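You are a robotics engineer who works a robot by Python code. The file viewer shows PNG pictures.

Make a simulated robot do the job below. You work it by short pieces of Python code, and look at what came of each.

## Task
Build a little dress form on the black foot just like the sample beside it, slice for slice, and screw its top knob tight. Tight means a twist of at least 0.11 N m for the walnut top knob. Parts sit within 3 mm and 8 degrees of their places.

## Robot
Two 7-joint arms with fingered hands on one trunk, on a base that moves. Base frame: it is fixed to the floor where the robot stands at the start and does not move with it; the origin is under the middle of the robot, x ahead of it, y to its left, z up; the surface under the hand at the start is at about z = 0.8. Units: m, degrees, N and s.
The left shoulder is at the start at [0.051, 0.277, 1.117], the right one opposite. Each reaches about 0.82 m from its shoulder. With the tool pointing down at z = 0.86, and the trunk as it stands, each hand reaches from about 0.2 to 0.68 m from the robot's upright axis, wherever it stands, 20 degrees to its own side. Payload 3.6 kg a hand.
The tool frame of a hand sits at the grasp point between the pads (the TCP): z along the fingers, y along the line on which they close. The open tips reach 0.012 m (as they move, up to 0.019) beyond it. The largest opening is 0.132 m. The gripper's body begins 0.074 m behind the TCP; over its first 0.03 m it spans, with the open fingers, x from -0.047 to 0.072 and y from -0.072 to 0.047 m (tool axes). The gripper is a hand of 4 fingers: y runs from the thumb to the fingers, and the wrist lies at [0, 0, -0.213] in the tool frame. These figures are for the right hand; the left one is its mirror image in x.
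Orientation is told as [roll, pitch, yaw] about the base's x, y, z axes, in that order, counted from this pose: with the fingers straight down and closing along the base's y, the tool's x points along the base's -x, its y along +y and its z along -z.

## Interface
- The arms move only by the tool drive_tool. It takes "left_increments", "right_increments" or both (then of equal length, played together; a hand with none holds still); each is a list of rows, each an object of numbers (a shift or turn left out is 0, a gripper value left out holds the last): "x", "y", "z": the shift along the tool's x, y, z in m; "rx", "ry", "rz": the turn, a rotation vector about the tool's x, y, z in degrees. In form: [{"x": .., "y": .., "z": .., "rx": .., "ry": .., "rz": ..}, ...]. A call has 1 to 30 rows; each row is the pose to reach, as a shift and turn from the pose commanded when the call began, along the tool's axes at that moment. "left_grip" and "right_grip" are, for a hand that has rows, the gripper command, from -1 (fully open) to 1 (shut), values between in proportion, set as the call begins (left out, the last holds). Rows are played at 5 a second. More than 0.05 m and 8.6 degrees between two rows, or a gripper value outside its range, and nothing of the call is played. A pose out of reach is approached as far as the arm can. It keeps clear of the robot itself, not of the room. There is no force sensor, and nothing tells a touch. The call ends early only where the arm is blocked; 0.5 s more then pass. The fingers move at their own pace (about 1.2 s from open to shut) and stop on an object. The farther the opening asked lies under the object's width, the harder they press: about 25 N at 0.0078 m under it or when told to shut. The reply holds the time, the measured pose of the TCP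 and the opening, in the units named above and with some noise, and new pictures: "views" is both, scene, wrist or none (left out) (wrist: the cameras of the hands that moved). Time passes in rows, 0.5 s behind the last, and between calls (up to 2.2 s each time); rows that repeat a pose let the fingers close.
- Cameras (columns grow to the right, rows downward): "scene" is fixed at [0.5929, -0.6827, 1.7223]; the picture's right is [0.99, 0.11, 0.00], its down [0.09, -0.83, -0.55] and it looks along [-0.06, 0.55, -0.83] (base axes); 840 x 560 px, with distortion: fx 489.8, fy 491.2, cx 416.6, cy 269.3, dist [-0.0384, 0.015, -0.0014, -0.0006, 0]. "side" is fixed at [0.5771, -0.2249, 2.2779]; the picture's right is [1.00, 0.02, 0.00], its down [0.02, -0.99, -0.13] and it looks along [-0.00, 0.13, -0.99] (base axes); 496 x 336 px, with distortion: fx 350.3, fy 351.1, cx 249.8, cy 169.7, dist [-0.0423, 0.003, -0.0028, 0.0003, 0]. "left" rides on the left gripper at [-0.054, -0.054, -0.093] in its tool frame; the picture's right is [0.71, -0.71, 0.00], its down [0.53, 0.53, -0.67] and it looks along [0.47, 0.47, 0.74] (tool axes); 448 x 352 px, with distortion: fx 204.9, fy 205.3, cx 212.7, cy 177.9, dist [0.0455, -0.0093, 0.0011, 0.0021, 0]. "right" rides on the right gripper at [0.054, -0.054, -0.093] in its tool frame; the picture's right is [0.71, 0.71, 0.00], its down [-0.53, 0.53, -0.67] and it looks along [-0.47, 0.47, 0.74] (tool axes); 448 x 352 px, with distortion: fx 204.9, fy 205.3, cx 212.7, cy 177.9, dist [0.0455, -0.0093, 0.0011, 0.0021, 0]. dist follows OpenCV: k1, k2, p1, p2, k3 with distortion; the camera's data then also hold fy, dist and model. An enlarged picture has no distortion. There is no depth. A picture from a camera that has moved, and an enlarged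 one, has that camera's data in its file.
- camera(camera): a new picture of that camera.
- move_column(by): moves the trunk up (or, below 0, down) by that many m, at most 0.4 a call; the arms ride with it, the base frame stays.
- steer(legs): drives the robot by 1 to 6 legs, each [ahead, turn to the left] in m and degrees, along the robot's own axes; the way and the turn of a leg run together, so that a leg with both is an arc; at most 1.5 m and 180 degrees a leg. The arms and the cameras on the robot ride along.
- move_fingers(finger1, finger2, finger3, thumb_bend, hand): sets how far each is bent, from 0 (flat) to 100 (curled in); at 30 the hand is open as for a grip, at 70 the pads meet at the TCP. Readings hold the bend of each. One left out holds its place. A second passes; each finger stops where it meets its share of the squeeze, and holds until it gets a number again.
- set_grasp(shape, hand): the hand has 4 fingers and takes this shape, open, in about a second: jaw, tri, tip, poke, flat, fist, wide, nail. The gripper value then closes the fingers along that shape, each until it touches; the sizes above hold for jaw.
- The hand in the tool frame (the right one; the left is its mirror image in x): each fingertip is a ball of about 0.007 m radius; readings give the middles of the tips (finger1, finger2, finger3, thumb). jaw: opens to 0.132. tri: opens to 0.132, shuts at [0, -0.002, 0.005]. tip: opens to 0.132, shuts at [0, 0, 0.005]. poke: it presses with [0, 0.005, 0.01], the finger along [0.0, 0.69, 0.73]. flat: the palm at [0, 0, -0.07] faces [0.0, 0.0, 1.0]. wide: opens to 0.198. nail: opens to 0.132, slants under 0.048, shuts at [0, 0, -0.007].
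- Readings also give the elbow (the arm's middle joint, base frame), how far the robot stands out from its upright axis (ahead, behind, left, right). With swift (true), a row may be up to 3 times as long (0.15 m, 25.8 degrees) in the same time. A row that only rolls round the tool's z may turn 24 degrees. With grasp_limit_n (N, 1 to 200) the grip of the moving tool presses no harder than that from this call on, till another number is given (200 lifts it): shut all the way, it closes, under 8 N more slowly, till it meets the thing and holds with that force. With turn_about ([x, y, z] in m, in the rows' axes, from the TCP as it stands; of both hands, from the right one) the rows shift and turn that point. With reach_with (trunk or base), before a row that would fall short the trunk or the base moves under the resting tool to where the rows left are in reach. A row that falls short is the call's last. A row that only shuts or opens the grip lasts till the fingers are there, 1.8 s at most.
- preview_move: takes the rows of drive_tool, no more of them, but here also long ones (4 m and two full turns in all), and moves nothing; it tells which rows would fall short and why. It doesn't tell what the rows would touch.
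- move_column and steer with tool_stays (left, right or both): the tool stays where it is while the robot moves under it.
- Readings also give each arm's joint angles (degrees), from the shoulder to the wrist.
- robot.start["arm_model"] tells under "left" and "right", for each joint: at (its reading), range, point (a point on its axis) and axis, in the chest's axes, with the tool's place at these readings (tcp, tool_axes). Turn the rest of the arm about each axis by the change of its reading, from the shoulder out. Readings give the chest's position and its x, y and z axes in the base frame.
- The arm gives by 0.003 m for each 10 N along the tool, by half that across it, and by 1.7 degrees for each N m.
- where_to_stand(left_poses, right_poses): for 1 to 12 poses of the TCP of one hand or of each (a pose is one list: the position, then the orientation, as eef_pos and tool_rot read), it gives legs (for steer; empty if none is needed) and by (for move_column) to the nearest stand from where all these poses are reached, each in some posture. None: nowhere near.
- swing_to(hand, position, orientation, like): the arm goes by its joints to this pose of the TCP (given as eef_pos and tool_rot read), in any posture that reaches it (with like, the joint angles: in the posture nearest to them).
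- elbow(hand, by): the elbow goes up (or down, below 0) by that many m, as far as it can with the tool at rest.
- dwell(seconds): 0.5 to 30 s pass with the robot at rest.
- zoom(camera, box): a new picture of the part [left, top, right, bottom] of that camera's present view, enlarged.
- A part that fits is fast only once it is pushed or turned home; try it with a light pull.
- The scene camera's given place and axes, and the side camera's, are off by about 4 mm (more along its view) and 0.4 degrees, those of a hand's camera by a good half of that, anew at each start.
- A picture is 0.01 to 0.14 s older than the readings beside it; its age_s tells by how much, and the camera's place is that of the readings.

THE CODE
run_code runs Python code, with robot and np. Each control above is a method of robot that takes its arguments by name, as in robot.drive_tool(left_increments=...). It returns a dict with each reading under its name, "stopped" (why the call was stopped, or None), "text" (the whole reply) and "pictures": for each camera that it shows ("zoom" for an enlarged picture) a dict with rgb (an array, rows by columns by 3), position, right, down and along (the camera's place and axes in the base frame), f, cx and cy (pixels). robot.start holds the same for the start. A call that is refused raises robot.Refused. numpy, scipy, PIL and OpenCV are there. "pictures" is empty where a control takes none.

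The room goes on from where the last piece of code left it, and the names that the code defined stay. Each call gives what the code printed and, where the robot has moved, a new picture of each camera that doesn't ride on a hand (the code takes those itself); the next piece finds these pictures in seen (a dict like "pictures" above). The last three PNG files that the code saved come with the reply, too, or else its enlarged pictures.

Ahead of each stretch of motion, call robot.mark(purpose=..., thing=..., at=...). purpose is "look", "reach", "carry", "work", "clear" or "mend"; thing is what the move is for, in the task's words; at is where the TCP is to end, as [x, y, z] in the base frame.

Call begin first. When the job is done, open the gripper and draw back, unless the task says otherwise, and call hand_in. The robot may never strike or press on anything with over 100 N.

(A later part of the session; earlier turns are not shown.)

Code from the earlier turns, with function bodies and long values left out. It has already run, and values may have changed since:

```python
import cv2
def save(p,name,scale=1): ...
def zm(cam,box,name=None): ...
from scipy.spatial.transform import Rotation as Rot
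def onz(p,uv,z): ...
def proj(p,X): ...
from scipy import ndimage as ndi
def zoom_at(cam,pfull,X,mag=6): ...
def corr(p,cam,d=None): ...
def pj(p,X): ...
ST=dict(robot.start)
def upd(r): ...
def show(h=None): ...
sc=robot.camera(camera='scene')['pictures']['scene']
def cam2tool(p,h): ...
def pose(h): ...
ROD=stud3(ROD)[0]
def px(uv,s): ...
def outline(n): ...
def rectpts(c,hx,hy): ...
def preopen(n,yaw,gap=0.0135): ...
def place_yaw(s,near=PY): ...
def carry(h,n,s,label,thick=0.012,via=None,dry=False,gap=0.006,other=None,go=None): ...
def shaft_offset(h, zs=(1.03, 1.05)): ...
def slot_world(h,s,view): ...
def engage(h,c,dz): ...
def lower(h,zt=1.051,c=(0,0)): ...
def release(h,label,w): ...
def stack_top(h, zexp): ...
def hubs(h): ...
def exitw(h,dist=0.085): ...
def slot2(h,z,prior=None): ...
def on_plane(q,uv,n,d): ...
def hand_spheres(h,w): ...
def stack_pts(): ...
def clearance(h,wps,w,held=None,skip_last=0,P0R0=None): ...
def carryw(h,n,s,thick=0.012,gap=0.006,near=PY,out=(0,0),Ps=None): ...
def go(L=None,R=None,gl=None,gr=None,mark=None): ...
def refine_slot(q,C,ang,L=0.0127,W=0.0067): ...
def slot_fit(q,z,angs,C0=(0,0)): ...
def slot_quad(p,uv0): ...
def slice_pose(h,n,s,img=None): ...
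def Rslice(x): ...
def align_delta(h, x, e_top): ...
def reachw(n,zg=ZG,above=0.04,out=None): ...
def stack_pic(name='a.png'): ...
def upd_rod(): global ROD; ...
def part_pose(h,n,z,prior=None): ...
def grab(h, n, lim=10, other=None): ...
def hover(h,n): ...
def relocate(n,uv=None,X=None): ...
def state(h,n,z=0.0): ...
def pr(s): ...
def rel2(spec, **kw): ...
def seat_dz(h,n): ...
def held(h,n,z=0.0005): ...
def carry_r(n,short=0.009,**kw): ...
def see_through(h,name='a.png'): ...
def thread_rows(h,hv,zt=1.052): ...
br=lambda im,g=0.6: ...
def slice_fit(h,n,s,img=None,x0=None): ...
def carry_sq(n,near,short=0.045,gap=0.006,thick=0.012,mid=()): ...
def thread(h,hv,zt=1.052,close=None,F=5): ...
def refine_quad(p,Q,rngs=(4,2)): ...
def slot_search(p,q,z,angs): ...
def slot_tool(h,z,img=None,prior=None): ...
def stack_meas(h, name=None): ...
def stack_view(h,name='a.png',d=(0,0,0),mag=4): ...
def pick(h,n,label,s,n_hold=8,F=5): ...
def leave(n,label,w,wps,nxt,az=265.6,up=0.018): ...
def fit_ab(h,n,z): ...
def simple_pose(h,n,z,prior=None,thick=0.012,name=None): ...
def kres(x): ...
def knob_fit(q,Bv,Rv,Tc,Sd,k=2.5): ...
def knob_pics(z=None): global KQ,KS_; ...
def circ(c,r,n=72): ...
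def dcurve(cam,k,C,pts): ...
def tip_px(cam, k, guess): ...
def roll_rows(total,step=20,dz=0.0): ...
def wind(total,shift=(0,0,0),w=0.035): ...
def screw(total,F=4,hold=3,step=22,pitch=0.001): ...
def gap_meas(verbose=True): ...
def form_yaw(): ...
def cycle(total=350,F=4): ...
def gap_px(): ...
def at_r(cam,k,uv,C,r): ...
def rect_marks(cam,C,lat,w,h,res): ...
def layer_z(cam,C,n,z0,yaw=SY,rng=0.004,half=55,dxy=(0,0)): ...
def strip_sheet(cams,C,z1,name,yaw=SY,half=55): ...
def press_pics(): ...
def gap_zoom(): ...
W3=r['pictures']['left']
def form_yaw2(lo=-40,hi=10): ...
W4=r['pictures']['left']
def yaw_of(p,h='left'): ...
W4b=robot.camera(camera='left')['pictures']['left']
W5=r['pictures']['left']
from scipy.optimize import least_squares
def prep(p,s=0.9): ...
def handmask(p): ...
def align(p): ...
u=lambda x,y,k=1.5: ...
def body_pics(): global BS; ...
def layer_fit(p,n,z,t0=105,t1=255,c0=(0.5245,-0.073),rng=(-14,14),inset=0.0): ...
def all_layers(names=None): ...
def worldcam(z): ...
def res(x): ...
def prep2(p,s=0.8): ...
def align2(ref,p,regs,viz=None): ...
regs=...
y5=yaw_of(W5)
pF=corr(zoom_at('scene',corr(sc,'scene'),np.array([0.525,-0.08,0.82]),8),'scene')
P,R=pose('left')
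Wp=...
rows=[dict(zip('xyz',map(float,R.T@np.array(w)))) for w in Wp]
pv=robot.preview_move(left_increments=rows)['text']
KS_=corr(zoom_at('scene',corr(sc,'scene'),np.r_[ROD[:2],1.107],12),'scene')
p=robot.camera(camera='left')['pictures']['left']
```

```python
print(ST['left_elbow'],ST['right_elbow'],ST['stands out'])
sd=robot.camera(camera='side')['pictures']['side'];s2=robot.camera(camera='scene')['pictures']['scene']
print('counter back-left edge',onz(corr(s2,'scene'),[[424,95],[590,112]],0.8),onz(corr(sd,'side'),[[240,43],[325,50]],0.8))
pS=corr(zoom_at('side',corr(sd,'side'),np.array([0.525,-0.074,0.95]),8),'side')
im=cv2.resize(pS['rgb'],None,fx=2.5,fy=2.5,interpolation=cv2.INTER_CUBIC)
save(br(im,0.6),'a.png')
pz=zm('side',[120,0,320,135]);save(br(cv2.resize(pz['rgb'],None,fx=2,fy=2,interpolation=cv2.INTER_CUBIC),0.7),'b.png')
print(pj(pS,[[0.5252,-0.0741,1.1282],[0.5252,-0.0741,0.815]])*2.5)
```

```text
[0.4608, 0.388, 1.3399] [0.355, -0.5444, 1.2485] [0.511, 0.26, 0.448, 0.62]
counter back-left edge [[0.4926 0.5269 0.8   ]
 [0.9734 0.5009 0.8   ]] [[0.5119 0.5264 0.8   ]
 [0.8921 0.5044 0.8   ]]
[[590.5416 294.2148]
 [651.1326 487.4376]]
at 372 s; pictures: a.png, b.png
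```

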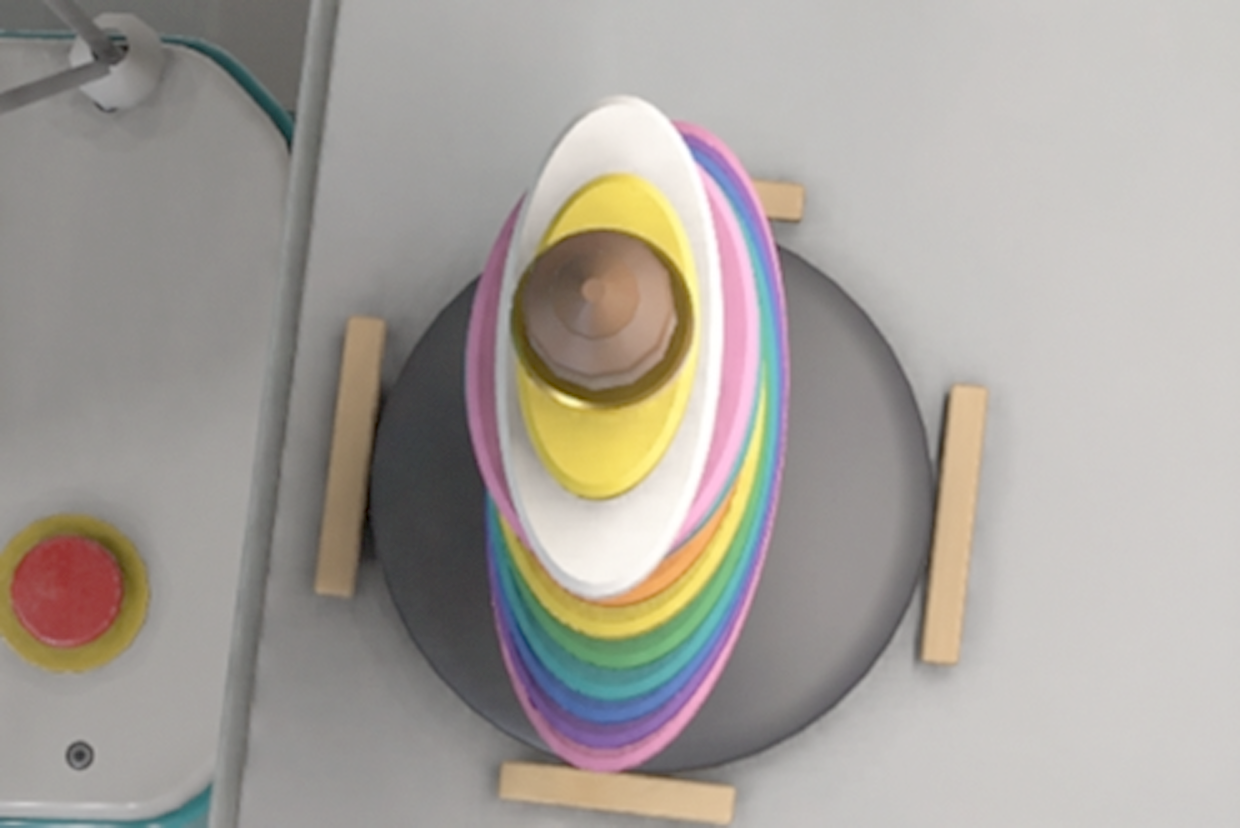

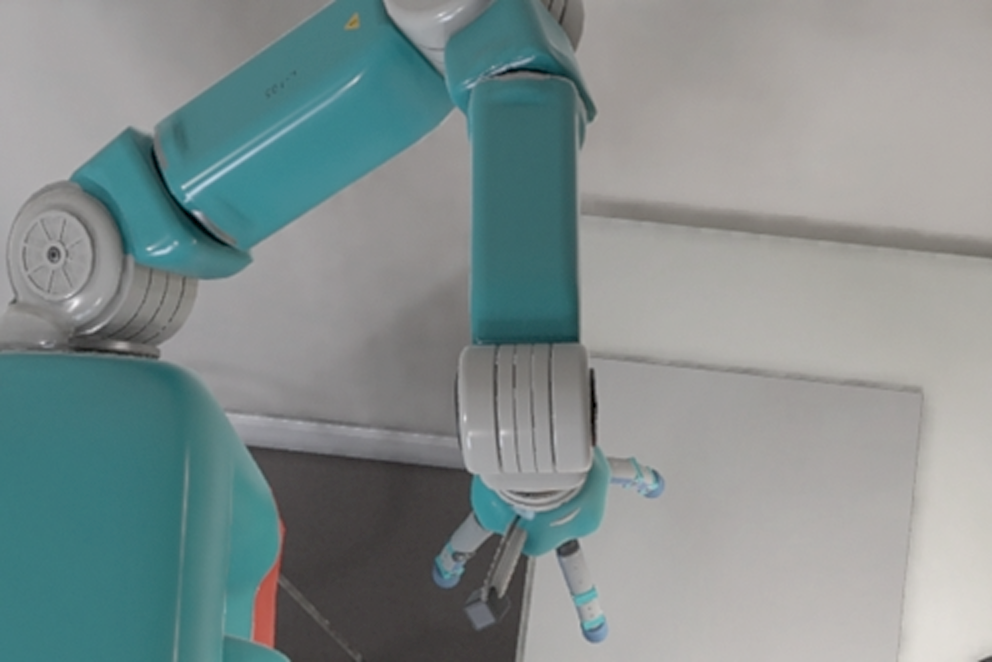

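Request:
hand_in()

```text
Handed in.
```

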